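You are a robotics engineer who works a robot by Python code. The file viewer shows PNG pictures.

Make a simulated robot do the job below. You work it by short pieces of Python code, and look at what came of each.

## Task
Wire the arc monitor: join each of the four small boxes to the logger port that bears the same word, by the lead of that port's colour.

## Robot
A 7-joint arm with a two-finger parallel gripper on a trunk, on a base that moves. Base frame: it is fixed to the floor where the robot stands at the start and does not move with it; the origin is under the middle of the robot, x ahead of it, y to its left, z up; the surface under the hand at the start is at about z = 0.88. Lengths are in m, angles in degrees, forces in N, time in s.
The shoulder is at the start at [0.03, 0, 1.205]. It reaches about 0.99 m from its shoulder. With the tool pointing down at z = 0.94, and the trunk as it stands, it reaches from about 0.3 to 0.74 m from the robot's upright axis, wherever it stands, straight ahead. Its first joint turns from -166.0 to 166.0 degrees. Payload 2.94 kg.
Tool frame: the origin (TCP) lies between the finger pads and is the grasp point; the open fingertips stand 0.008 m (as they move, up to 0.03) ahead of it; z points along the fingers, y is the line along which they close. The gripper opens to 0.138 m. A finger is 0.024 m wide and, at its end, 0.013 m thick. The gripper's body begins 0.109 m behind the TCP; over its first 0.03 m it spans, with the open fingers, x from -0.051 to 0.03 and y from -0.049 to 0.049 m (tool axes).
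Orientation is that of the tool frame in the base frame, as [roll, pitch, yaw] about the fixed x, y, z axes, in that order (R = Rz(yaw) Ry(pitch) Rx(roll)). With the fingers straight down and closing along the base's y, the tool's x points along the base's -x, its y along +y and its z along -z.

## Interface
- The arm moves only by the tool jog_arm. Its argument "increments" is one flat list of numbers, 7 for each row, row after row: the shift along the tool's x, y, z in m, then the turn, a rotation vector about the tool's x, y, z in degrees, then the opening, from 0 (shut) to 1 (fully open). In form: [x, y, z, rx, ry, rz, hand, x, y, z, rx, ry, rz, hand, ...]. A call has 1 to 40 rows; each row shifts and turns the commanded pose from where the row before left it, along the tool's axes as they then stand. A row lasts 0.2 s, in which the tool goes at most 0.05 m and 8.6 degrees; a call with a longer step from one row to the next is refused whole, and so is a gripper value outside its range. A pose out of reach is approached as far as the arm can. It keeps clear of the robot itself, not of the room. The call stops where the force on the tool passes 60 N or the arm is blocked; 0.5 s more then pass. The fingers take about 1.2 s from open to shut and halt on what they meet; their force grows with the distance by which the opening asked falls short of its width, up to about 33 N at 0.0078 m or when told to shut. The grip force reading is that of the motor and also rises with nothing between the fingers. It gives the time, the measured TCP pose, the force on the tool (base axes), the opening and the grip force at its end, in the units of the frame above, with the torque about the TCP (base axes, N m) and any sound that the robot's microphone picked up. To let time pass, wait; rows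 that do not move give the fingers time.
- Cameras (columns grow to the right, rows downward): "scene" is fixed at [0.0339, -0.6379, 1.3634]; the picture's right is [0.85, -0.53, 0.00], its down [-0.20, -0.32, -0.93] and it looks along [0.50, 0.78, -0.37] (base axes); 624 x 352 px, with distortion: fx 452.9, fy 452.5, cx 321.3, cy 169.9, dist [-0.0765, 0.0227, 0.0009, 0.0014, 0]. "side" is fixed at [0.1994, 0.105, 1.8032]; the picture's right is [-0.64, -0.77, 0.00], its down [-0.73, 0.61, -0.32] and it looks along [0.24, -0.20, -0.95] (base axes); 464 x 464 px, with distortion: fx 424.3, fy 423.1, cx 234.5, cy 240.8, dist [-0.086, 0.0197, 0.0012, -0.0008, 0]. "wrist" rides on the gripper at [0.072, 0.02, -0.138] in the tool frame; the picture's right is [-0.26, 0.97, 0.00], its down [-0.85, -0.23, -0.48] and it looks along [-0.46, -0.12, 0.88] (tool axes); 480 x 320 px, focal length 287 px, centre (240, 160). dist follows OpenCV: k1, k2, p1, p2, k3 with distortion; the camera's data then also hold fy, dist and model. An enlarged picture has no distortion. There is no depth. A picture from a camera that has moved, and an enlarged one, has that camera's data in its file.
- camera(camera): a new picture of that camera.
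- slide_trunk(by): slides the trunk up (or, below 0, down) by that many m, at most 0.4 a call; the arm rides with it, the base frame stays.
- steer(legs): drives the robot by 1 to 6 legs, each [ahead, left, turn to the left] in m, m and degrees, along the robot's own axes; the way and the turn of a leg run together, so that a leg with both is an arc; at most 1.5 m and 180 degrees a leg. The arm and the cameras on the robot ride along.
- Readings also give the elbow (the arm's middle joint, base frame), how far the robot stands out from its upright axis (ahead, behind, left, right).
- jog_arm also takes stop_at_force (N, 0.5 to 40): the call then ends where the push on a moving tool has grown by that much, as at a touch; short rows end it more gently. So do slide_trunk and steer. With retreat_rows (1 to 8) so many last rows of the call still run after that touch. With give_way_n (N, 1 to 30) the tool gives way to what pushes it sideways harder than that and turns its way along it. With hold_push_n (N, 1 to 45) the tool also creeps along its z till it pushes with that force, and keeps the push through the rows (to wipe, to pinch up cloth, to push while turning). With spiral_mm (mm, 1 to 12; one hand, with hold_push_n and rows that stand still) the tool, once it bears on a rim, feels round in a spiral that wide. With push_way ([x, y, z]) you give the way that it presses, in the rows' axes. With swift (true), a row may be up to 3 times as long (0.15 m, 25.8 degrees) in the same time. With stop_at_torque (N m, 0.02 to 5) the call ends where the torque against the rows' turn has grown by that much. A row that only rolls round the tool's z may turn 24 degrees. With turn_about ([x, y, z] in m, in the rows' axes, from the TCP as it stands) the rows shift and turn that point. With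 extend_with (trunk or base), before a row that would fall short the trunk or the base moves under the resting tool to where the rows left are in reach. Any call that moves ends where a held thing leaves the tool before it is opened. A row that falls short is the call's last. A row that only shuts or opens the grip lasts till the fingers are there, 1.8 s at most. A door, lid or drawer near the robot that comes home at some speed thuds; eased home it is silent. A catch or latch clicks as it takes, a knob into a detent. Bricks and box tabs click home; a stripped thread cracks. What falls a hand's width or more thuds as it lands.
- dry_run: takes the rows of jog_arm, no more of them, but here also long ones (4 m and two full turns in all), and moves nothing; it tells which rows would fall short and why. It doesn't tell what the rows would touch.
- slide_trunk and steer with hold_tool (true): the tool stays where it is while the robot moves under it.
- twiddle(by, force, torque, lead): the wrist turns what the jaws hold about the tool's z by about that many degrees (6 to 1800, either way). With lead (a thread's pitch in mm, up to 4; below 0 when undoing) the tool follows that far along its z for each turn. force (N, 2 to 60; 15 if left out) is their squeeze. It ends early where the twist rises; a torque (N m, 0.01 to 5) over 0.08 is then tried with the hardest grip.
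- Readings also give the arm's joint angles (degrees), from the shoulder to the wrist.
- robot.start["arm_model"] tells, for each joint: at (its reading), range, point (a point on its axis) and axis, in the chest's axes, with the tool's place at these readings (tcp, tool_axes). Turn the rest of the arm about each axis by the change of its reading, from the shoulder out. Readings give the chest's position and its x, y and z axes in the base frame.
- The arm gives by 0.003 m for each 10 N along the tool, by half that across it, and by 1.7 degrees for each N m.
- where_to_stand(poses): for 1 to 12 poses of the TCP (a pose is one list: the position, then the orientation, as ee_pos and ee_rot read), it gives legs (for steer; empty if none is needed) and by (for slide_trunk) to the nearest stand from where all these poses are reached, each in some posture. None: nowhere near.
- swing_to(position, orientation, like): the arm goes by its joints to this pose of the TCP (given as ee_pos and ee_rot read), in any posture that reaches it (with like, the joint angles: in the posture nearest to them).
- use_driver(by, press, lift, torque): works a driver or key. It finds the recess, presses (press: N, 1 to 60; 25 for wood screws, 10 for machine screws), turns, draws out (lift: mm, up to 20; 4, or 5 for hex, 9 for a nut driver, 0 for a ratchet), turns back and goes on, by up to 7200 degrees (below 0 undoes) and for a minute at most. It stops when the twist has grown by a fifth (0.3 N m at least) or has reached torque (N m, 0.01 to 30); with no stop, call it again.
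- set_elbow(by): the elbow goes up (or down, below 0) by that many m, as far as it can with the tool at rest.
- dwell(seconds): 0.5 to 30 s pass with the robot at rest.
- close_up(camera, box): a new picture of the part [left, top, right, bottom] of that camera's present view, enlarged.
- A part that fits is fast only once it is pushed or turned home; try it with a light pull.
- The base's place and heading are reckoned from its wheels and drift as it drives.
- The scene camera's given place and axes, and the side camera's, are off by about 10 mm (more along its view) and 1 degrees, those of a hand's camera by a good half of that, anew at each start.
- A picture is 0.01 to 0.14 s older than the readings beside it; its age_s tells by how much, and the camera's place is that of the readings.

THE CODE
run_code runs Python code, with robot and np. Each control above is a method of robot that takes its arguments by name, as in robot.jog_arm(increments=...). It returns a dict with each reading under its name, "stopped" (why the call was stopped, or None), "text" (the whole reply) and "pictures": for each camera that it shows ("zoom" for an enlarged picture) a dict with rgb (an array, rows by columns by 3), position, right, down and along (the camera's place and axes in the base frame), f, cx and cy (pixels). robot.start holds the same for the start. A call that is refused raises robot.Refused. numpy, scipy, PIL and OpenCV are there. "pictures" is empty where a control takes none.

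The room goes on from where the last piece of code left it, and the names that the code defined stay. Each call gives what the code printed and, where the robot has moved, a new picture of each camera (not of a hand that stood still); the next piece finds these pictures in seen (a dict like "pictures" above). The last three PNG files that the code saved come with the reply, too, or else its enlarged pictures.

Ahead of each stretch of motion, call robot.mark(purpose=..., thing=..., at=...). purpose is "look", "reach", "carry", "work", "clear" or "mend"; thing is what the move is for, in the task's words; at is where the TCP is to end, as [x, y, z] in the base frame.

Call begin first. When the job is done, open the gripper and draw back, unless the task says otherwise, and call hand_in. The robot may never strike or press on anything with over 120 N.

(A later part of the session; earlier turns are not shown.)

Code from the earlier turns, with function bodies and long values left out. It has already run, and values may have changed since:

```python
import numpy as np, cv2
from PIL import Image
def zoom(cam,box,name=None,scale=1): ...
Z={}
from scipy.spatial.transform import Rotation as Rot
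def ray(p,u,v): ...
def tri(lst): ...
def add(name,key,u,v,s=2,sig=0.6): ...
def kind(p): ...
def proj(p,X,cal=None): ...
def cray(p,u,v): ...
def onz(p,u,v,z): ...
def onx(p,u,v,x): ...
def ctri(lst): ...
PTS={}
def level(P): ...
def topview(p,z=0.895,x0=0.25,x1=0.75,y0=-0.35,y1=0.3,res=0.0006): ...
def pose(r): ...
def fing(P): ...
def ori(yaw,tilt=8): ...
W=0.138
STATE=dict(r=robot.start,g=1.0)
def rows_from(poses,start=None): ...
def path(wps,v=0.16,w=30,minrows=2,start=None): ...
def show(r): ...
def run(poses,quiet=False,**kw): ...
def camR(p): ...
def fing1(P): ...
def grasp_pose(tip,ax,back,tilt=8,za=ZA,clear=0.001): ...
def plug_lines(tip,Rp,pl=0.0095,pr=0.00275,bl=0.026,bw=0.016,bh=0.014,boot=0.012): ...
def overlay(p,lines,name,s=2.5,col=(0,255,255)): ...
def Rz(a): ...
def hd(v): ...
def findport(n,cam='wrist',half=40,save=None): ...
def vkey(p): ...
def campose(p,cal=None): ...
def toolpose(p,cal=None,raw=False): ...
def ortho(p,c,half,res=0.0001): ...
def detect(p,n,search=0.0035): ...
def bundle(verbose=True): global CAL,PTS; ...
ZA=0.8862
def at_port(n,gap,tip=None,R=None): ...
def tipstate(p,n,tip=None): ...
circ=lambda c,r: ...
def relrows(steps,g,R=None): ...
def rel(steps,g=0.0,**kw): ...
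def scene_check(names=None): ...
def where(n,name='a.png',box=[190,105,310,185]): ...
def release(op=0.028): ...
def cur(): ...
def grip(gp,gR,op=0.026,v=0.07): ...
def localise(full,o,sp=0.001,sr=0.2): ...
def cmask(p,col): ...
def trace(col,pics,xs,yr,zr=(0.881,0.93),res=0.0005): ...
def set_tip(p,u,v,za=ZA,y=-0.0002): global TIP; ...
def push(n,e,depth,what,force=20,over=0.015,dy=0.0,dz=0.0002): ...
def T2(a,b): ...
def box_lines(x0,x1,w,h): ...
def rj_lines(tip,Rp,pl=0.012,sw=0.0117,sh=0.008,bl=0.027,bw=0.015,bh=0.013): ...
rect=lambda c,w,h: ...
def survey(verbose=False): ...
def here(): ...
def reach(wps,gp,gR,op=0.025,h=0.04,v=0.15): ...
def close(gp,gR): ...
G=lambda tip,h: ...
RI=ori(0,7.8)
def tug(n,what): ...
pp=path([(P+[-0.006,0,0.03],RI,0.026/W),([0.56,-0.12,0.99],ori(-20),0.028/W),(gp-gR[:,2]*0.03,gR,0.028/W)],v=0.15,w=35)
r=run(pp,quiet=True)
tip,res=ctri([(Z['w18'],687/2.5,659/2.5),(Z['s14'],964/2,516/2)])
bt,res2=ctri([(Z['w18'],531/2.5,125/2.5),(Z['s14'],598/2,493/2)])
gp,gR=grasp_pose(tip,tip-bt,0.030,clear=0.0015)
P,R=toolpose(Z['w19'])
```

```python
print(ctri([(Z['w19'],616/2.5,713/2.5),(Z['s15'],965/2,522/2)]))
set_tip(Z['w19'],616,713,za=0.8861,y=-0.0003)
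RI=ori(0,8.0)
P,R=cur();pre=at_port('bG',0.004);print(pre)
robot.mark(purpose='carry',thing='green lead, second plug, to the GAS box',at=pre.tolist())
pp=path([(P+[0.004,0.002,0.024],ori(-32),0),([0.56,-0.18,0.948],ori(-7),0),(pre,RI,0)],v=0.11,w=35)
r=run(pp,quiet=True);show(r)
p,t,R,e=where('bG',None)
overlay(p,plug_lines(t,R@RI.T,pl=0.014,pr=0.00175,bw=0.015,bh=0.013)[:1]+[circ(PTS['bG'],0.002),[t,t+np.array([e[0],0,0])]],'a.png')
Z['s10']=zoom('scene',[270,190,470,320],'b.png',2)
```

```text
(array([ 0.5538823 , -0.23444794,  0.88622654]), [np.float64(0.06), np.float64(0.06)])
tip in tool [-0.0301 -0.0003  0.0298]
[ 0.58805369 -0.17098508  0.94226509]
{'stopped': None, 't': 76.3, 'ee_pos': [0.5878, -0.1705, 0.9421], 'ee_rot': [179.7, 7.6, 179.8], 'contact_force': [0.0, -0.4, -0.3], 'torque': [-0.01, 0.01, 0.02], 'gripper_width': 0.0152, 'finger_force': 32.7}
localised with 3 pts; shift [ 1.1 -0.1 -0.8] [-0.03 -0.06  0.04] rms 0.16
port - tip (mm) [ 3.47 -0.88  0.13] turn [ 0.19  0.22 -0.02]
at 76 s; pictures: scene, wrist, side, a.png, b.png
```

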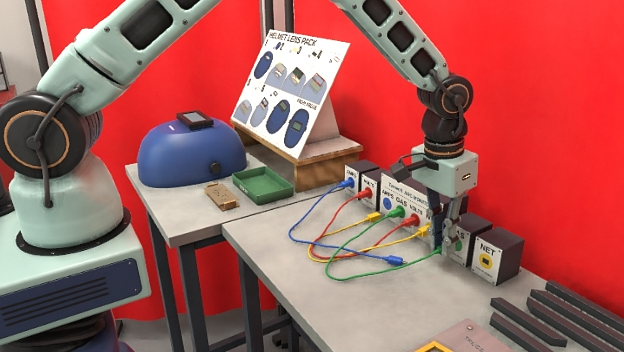

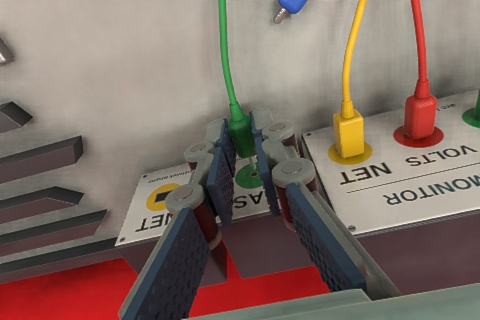

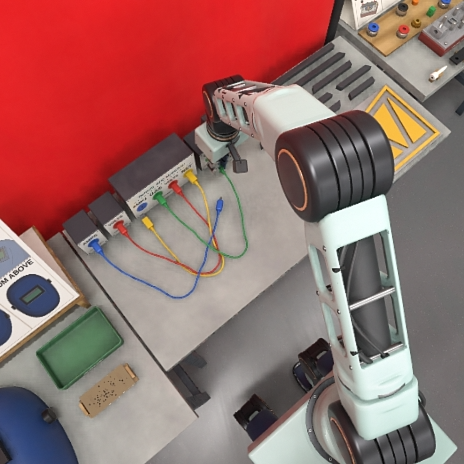

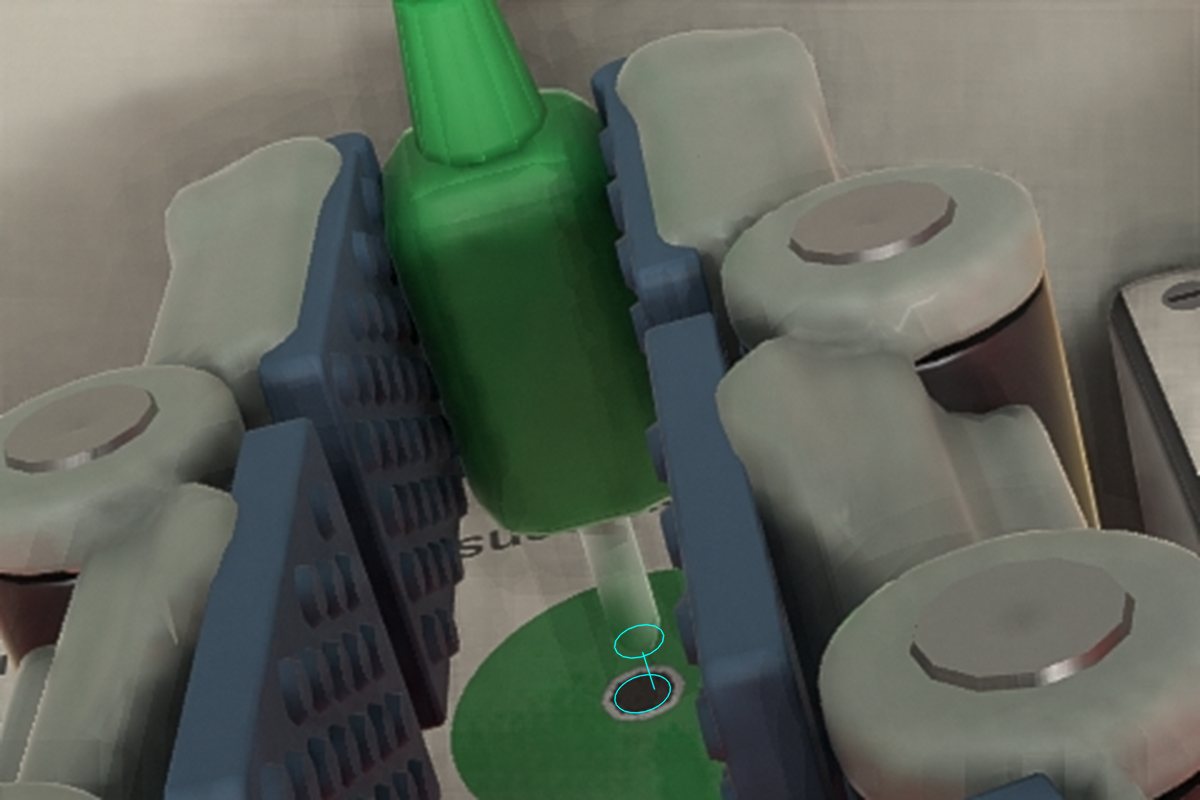

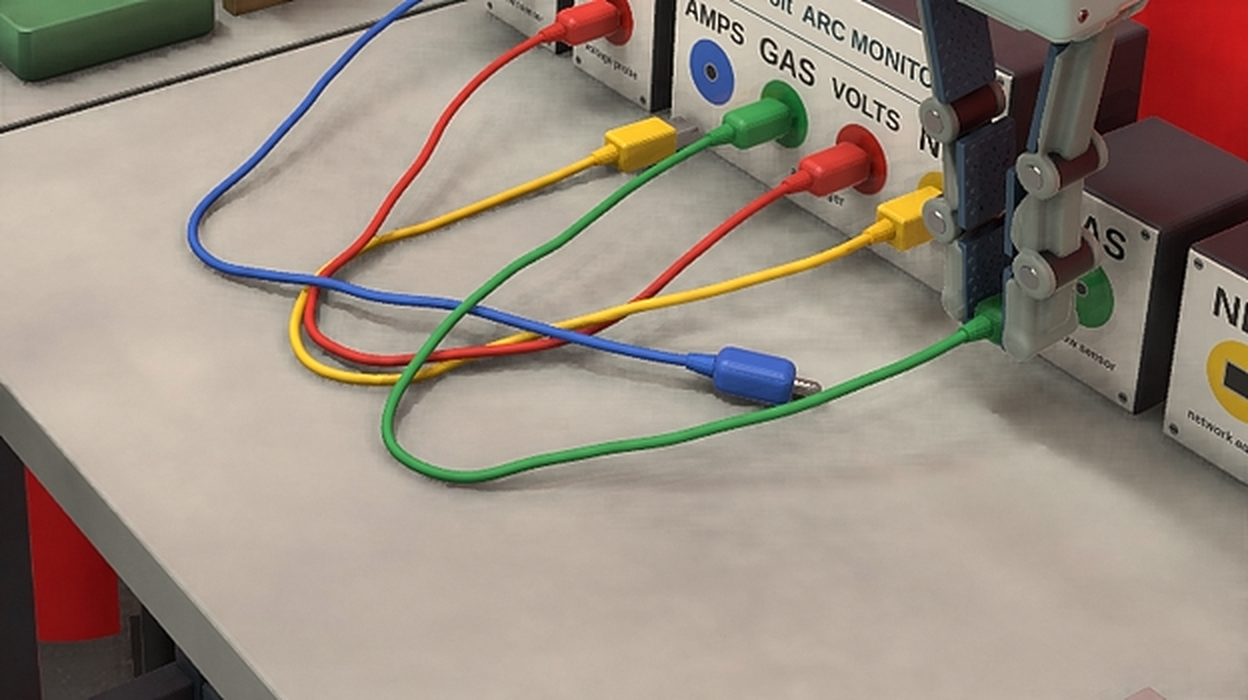

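```python
p,t,R,e=push('bG',e,0.014,'the green plug into the GAS box',dy=0.0002,dz=0.0001)
```

```text
t: 79.8
ee_pos: [0.6065, -0.1705, 0.9421]
ee_rot: [179.6, 7.2, -179.8]
contact_force: [-4.8, 0.8, 2.1]
torque: [0.0, 0.02, 0.01]
gripper_width: 0.0152
finger_force: 32.7
heard: snap
stopped in row 15: the force on the tool changed by as much as was asked; the commanded pose now lies on the row's line, as far along as the tool got
localised with 6 pts; shift [-0.1  0.2 -0.2] [ 0.05 -0.16  0.05] rms 0.33
port - tip (mm) [-14.54   0.25   0.16] turn [0.41 0.68 0.34]
at 80 s; pictures: scene, wrist, side, a.png
```

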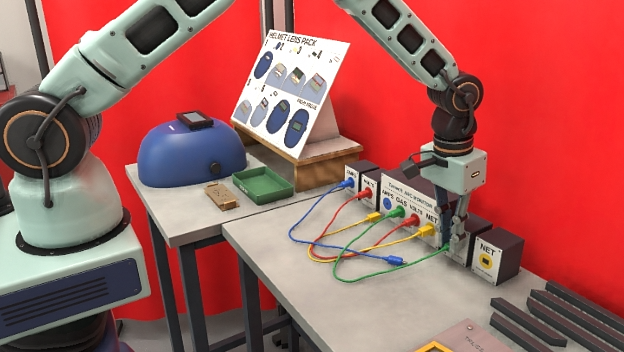

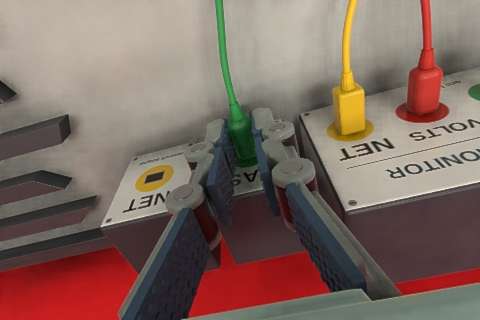

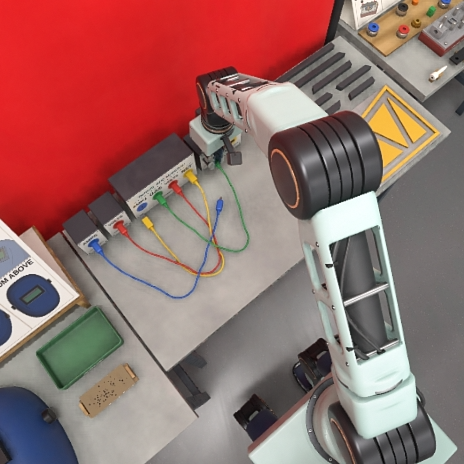

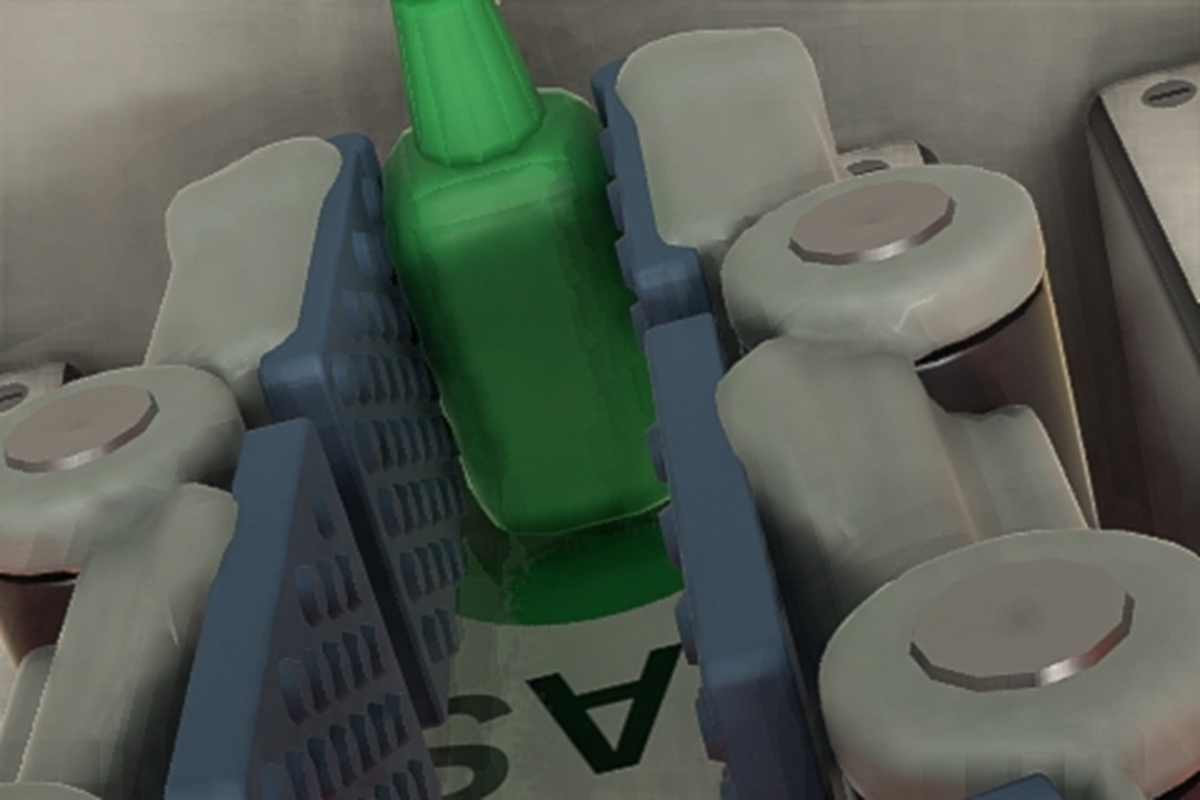

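```python
p,t,R,e=tug('bG','the green plug in the GAS box')
Z['s16']=zoom('scene',[335,190,439,248],'a.png',2)
Z['d9']=zoom('side',[115,188,192,265],'b.png',2)
p=zoom('side',[75,120,305,350]);Image.fromarray(topview(p,z=0.89)).save('c.png')
```

```text
t: 80.8
ee_pos: [0.6061, -0.1703, 0.9417]
ee_rot: [179.9, 8.0, -179.8]
contact_force: [2.9, -0.6, -1.0]
mean force: [3.7, -0.12, -0.87]
torque: [-0.01, -0.06, 0.03]
gripper_width: 0.0152
finger_force: 33.0
localised with 6 pts; shift [-0.4  0.3 -0.8] [-0.   -0.07  0.06] rms 0.31
port - tip (mm) [-14.53   0.24   0.04] turn [ 0.06 -0.19  0.3 ]
at 81 s; pictures: scene, wrist, side, a.png, b.png, c.png
```

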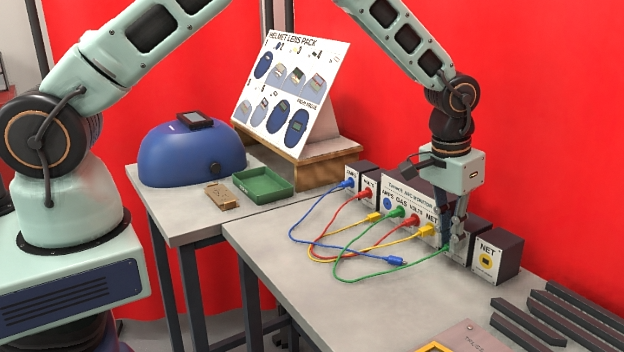

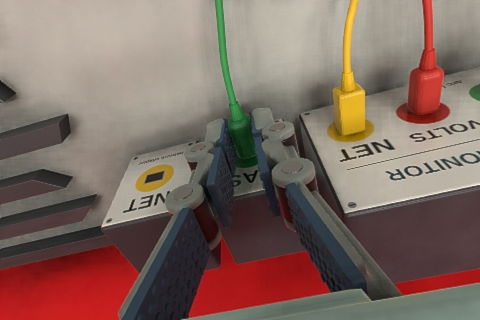

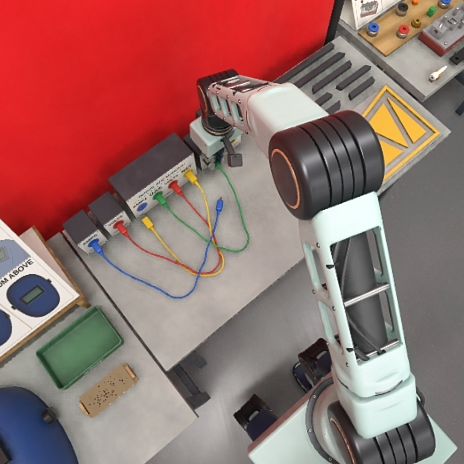

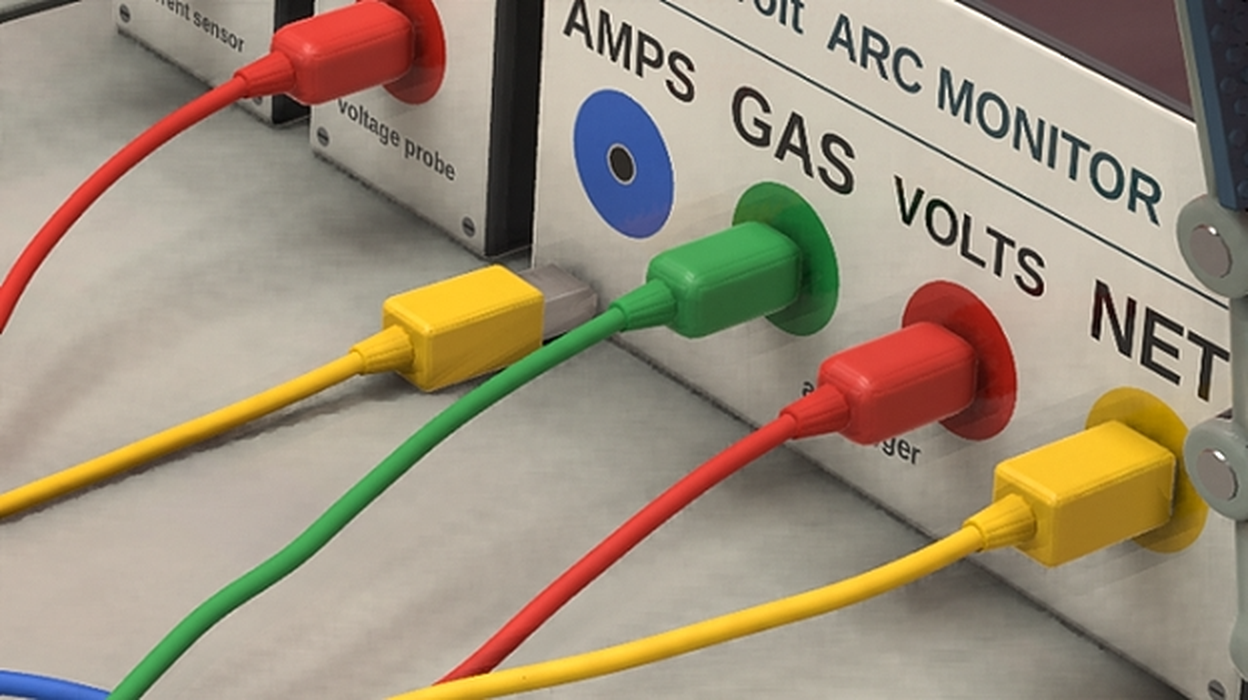

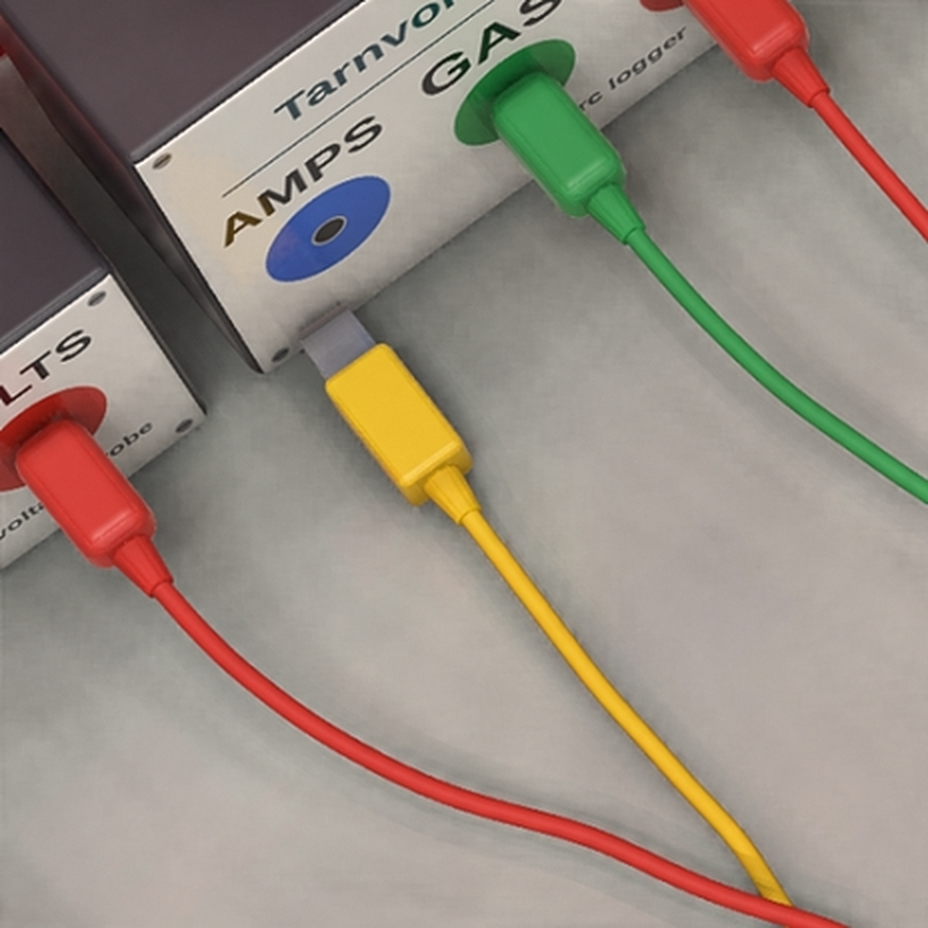

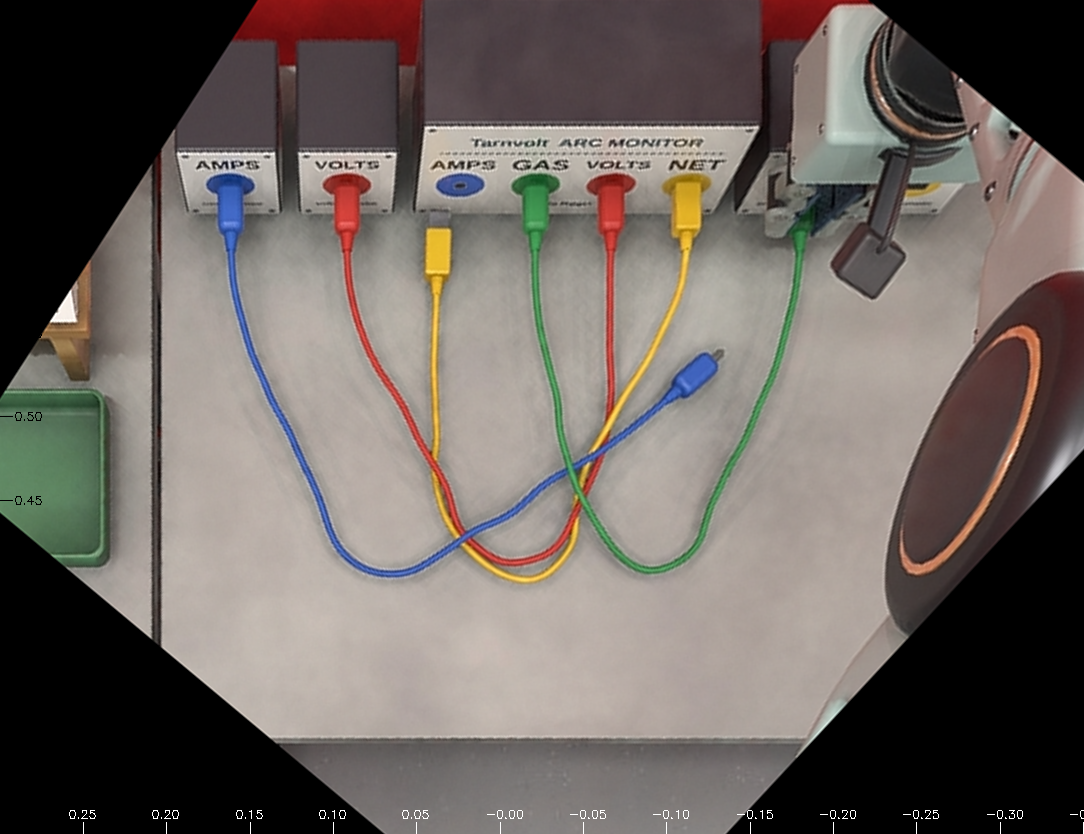

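```python
bt,res=ctri([(Z['s16'],356/2,359/2),(Z['d9'],468/2,517/2)]);print(bt,res)
a,res=ctri([(Z['s16'],586/2,286/2),(Z['d9'],349/2,308/2)]);print('shell top corner',a,res)
Y1t=np.array([0.6253,0.0328,0.8866])
L=rj_lines(Y1t,Rz(hd(Y1t-bt)),pl=0.013,bl=0.026)
overlay(Z['s16'],L,'a.png',2);overlay(Z['d9'],L,'b.png',2)
```

```text
[0.57521924 0.03839748 0.88594935] [np.float64(0.03), np.float64(0.03)]
shell top corner [0.62293768 0.03084498 0.89042723] [np.float64(0.07), np.float64(0.07)]
at 81 s; pictures: a.png, b.png
```

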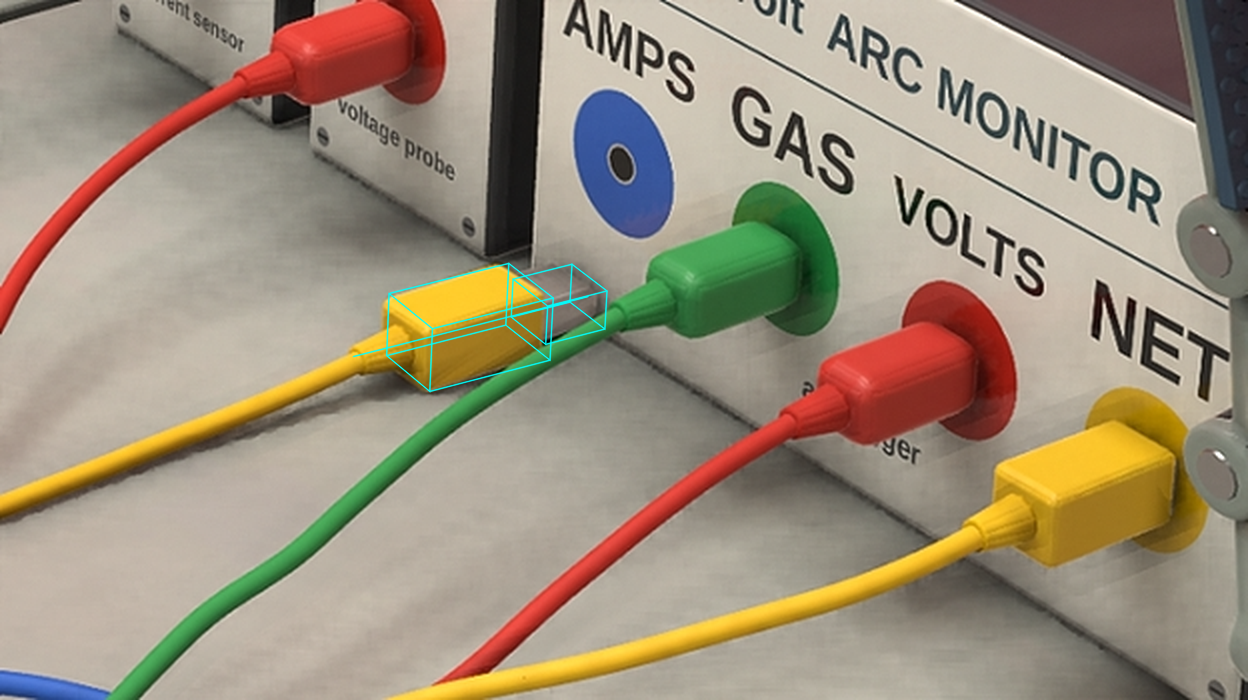

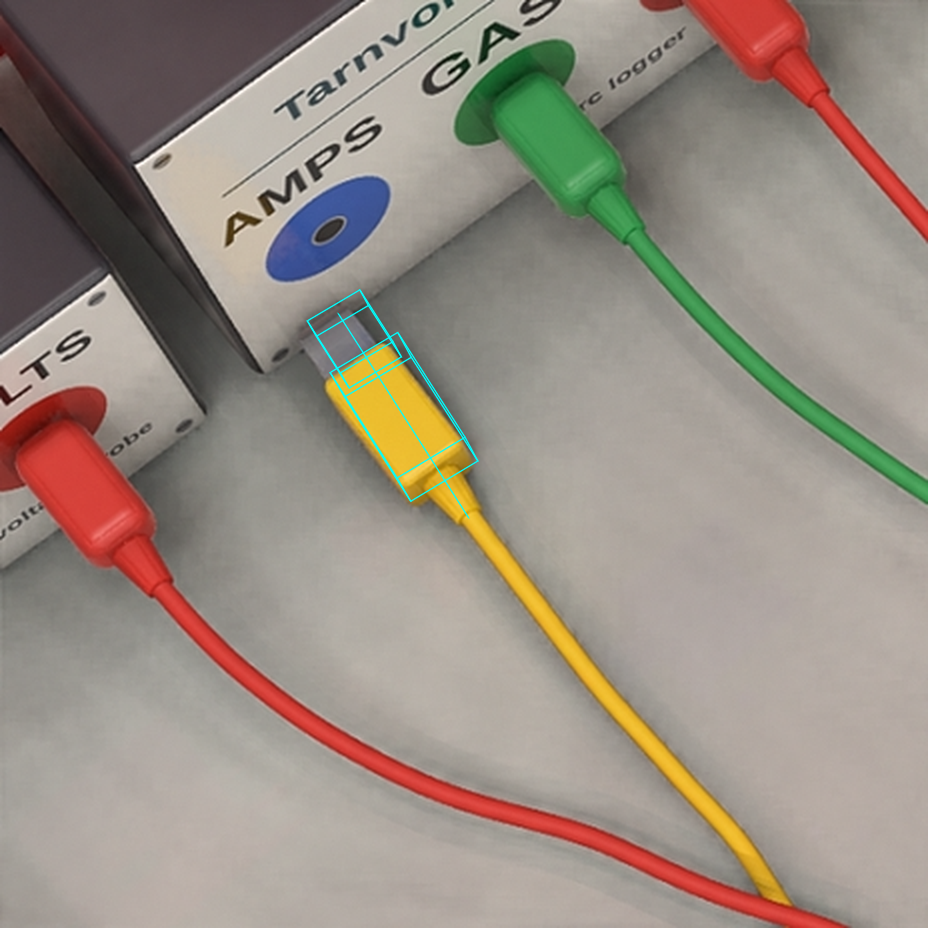

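```python
Y1t=np.array([0.6247,0.0364,0.8862])
gp,gR=grasp_pose(Y1t,Y1t-bt,0.029,clear=0.0018);print(gp,hd(Y1t-bt))
release(0.026)
P,R=here()
robot.mark(purpose='reach',thing='yellow lead, second plug',at=gp.tolist())
reach([(P+[-0.007,0,0.03],RI,0.026/W),([0.588,-0.06,0.99],ori(-1),0.026/W),([0.585,0.028,0.978],gR,0.026/W)],gp,gR,h=0.04)
overlay(zoom('wrist',[185,90,320,180]),rj_lines(Y1t,Rz(hd(Y1t-bt)),pl=0.013,bl=0.026),'a.png')
```

```text
[0.59215984 0.03771361 0.91317812] -2.311709990166625
released [-0.4, -0.8, -0.3] 0.026 None
localised with 5 pts; shift [-1.1 -0.4 -0.9] [ 0.03 -0.09  0.1 ] rms 0.53
{'stopped': None, 't': 85.0, 'ee_pos': [0.591, 0.0377, 0.9139], 'ee_rot': [179.7, 7.5, 177.7], 'contact_force': [0.2, -0.9, -0.5], 'torque': [-0.01, -0.03, -0.05], 'gripper_width': 0.0248, 'finger_force': 0.0}
localised with 6 pts; shift [ 0.5  0.2 -1.7] [-0.06 -0.02 -0.02] rms 0.9
off [-0.0009 -0.0011  0.0004] [0.28 0.33 0.06]
at 85 s; pictures: scene, wrist, side, a.png
```

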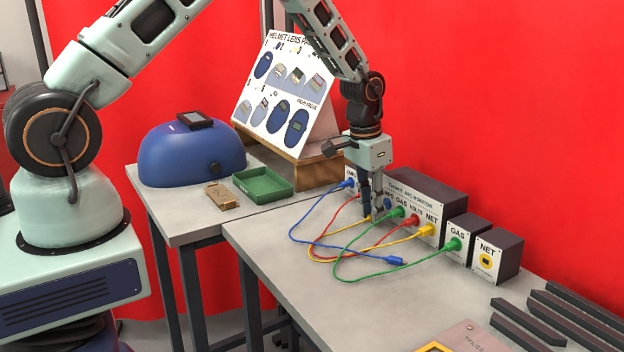

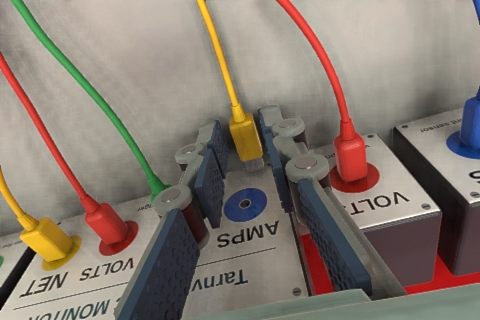

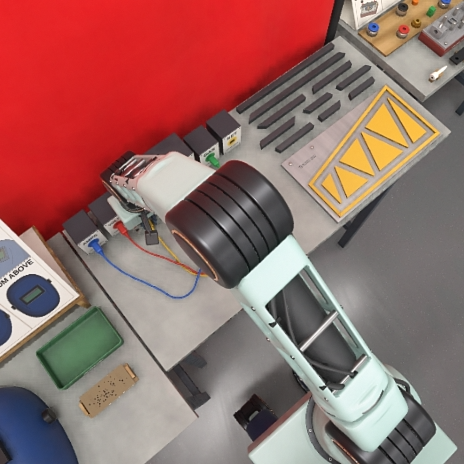

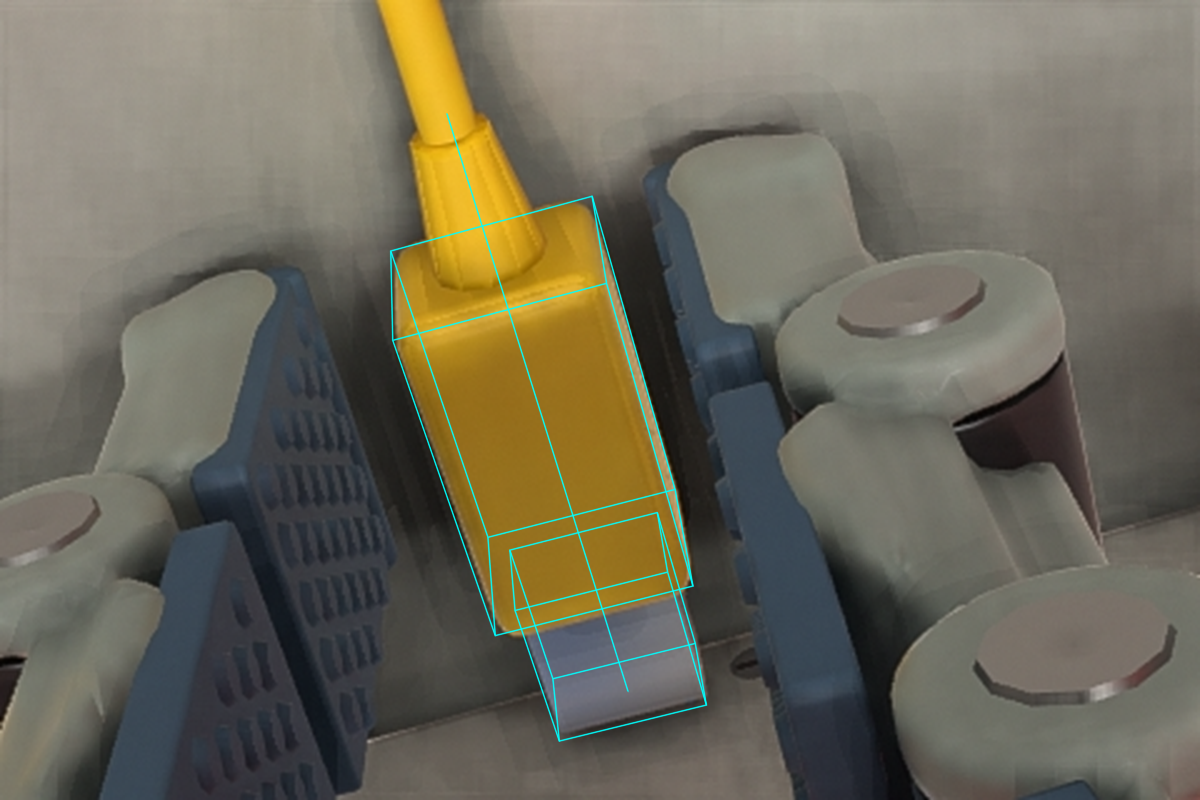

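```python
Z['w20']=close(gp,gR)
Pg,Rg=toolpose(Z['w20'])
Y1t=np.array([0.6252,0.0366,0.8862])
overlay(Z['w20'],rj_lines(Y1t,Rz(hd(-Rg[:,0])),pl=0.013,bl=0.026),'b.png')
print((Y1t-Pg)@Rg)
```

```text
{'stopped': None, 't': 85.6, 'ee_pos': [0.592, 0.0385, 0.9147], 'ee_rot': [-179.9, 8.0, 177.7], 'contact_force': [-0.2, 0.0, -0.1], 'torque': [0.06, 0.03, 0.01], 'gripper_width': 0.0154, 'finger_force': 33.0}
localised with 5 pts; shift [ 0.8 -0.5 -0.3] [ 0.14 -0.06  0.1 ] rms 0.31
off [-0.0003  0.0007  0.0007] [179.96   7.98 177.82]
[-0.02923248 -0.00055952  0.03207963]
at 86 s; pictures: scene, wrist, side, a.png, b.png
```

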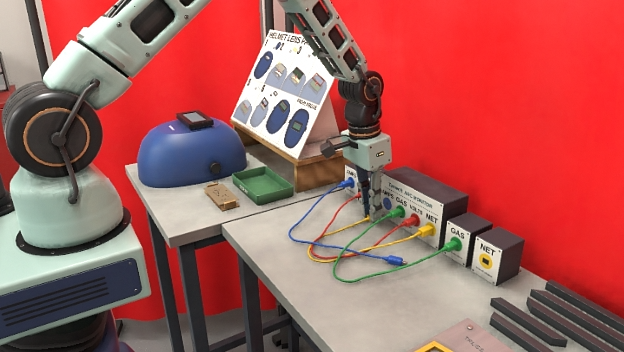

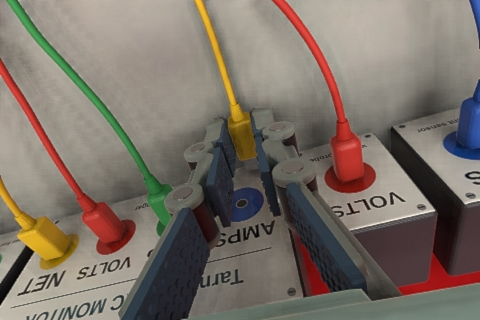

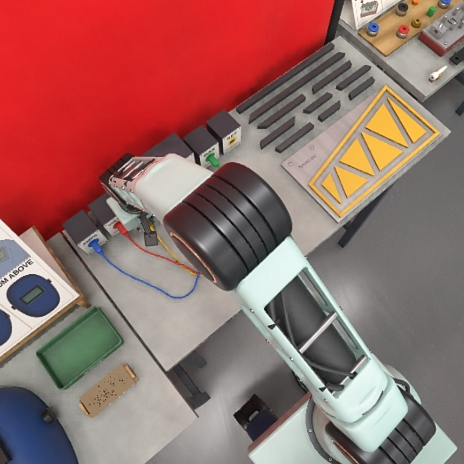

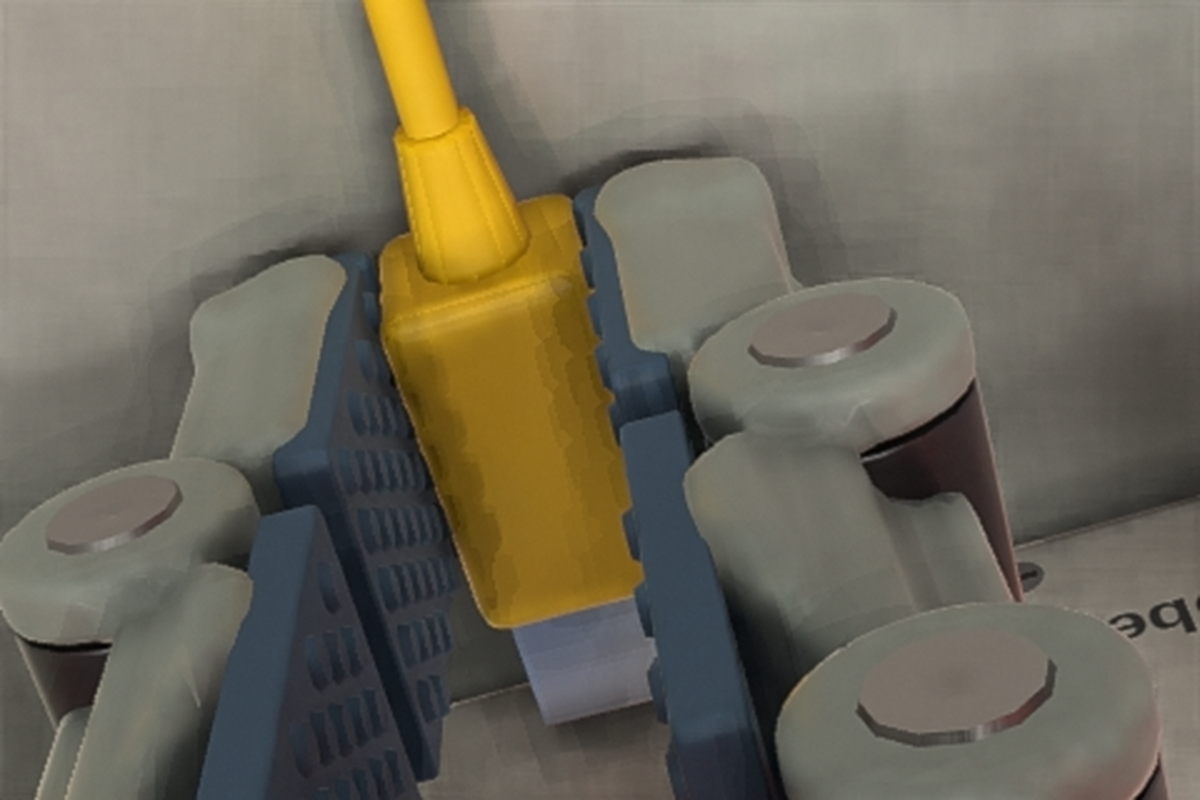

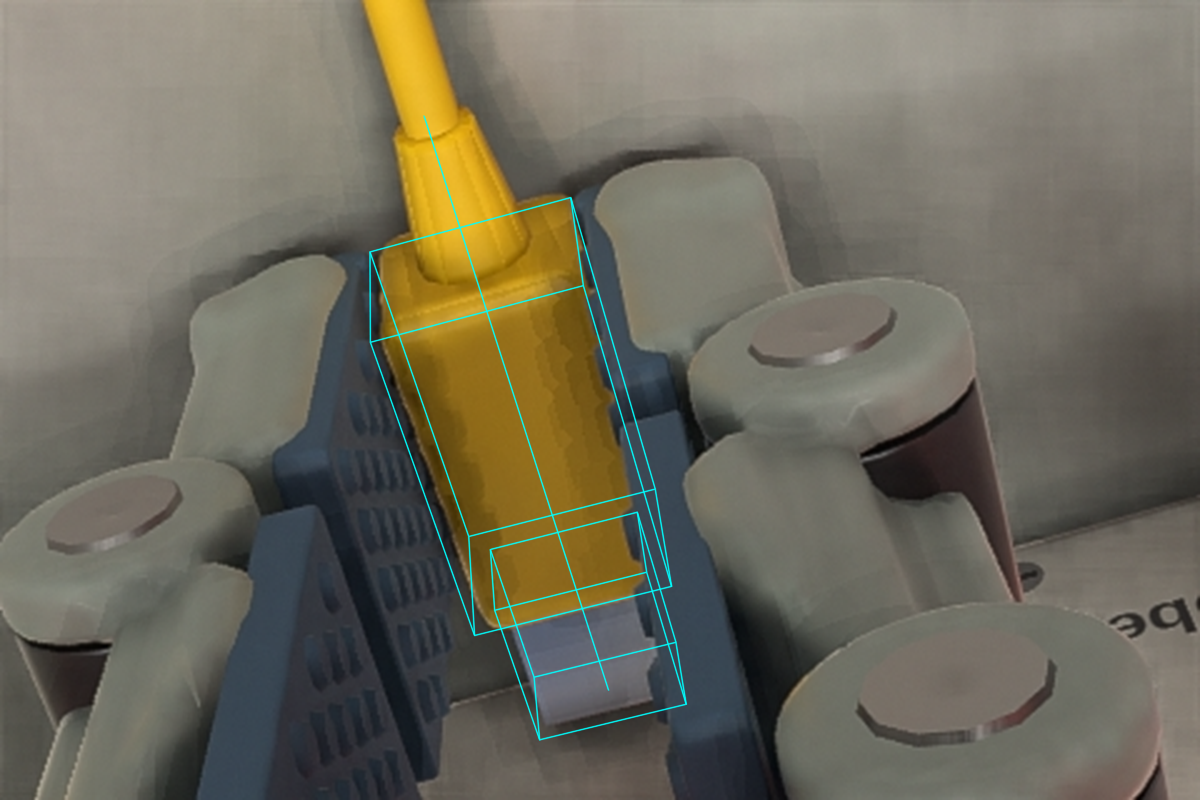

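```python
TIP=np.array([-0.029,0.0,0.032]);RI=ori(0,8.0)
pre=at_port('bN',0.005);print(pre)
robot.mark(purpose='carry',thing='yellow lead, second plug, to the NET box',at=pre.tolist())
pp=path([(Pg+[-0.009,0,0.014],ori(-2),0),([0.578,0.025,0.968],ori(-7),0),([0.573,-0.05,0.976],ori(-28),0),([0.567,-0.15,0.976],ori(-42),0)],v=0.10,w=30)
print(robot.dry_run(increments=rows_from(pp))['text'])
r=run(pp,quiet=True);show(r)
Z['s10']=zoom('scene',[270,180,470,310],'a.png',2)
zoom('side',[90,150,270,330],'b.png',2);
```

```text
[ 0.587769   -0.23919833  0.94465954]
every row is in reach
{'stopped': None, 't': 88.9, 'ee_pos': [0.5665, -0.1485, 0.9775], 'ee_rot': [-179.4, 8.0, 137.9], 'contact_force': [0.1, 0.0, -0.7], 'torque': [0.01, -0.01, -0.04], 'gripper_width': 0.0154, 'finger_force': 32.9}
at 89 s; pictures: scene, wrist, side, a.png, b.png
```

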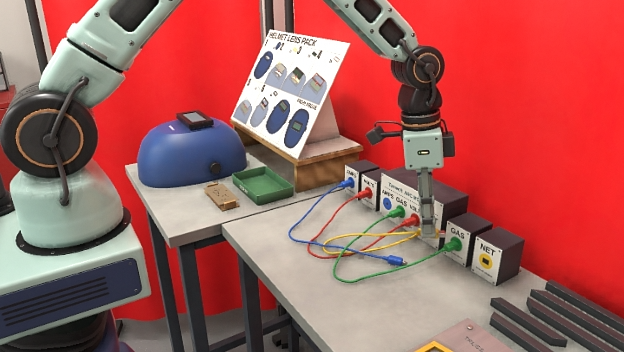

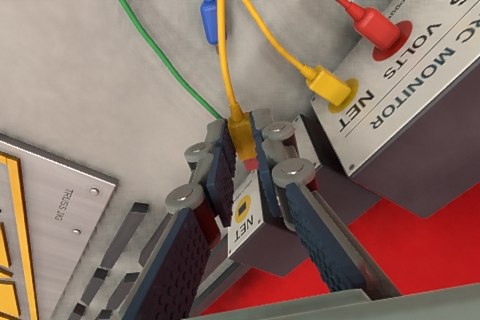

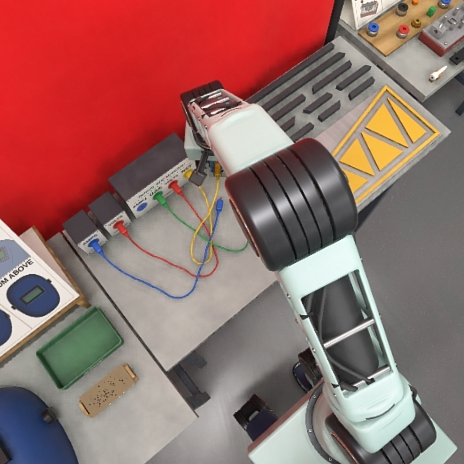

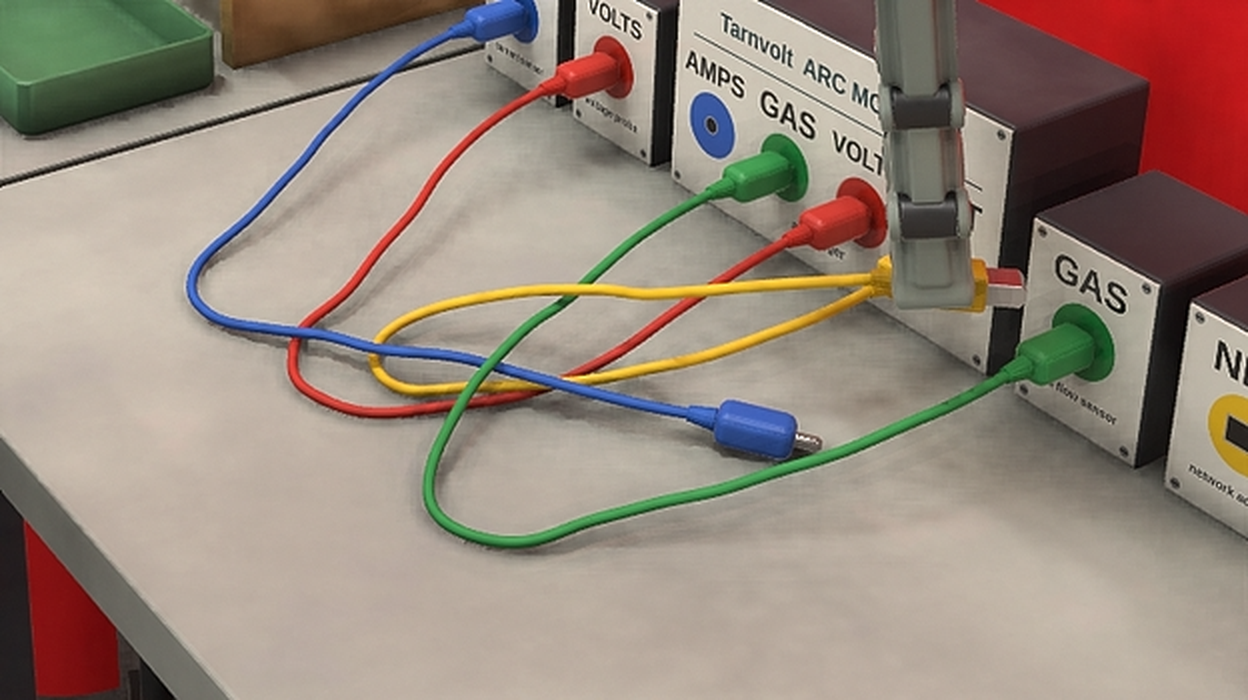

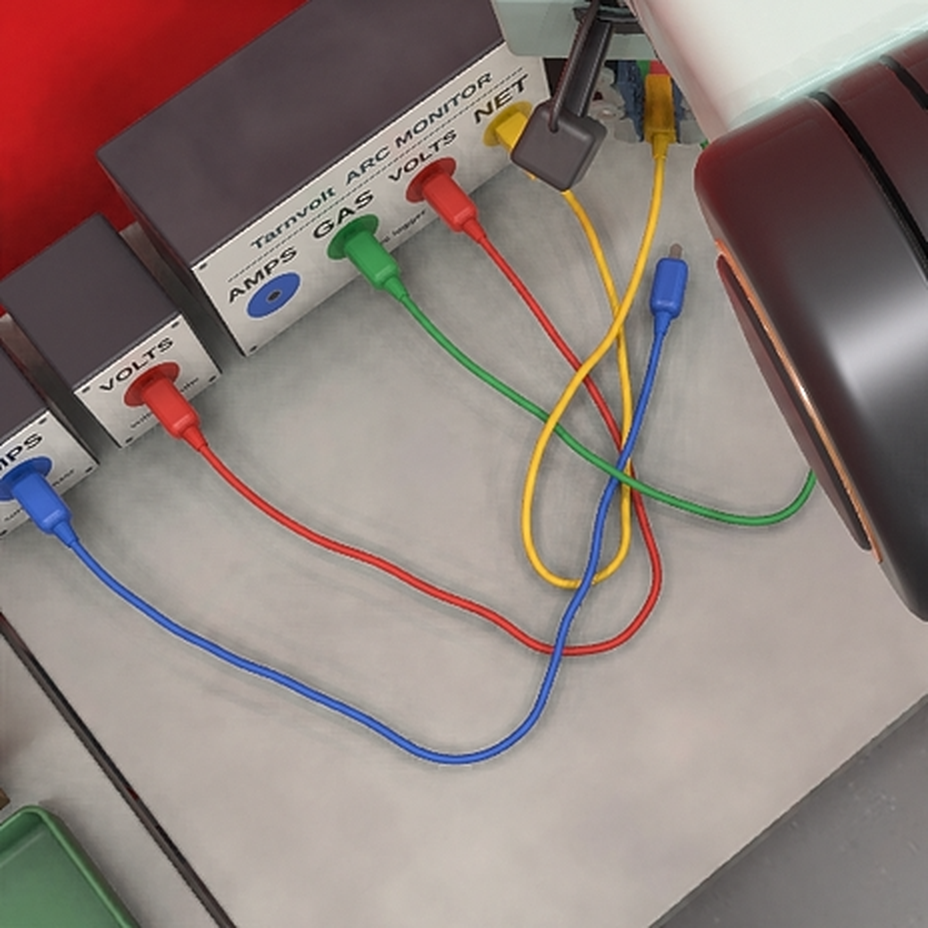

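```python
here()
pp=path([([0.565,-0.21,0.970],ori(-28),0),([0.574,-0.238,0.952],ori(-7),0),(pre,RI,0)],v=0.09,w=30)
r=run(pp,quiet=True);show(r)
p,t,R,e=where('bN',None)
overlay(p,rj_lines(t,R@RI.T,pl=0.013,bl=0.026)+[rect(PTS['bN'],0.0133,0.0092),[t,t+np.array([e[0],0,0])]],'a.png')
Z['s10']=zoom('scene',[290,190,490,320],'b.png',2)
```

```text
localised with 6 pts; shift [0.4 0.1 0. ] [ 0.04 -0.13  0.06] rms 0.23
{'stopped': None, 't': 91.3, 'ee_pos': [0.587, -0.2387, 0.9436], 'ee_rot': [179.7, 7.9, 179.7], 'contact_force': [-0.6, -0.6, -0.2], 'torque': [0.0, -0.01, 0.0], 'gripper_width': 0.0154, 'finger_force': 32.5}
localised with 5 pts; shift [ 0.1 -1.5 -0.4] [-0.02 -0.01 -0.07] rms 0.31
port - tip (mm) [ 5.03 -0.04  1.58] turn [ 0.11  0.04 -0.31]
at 92 s; pictures: scene, wrist, side, a.png, b.png
```

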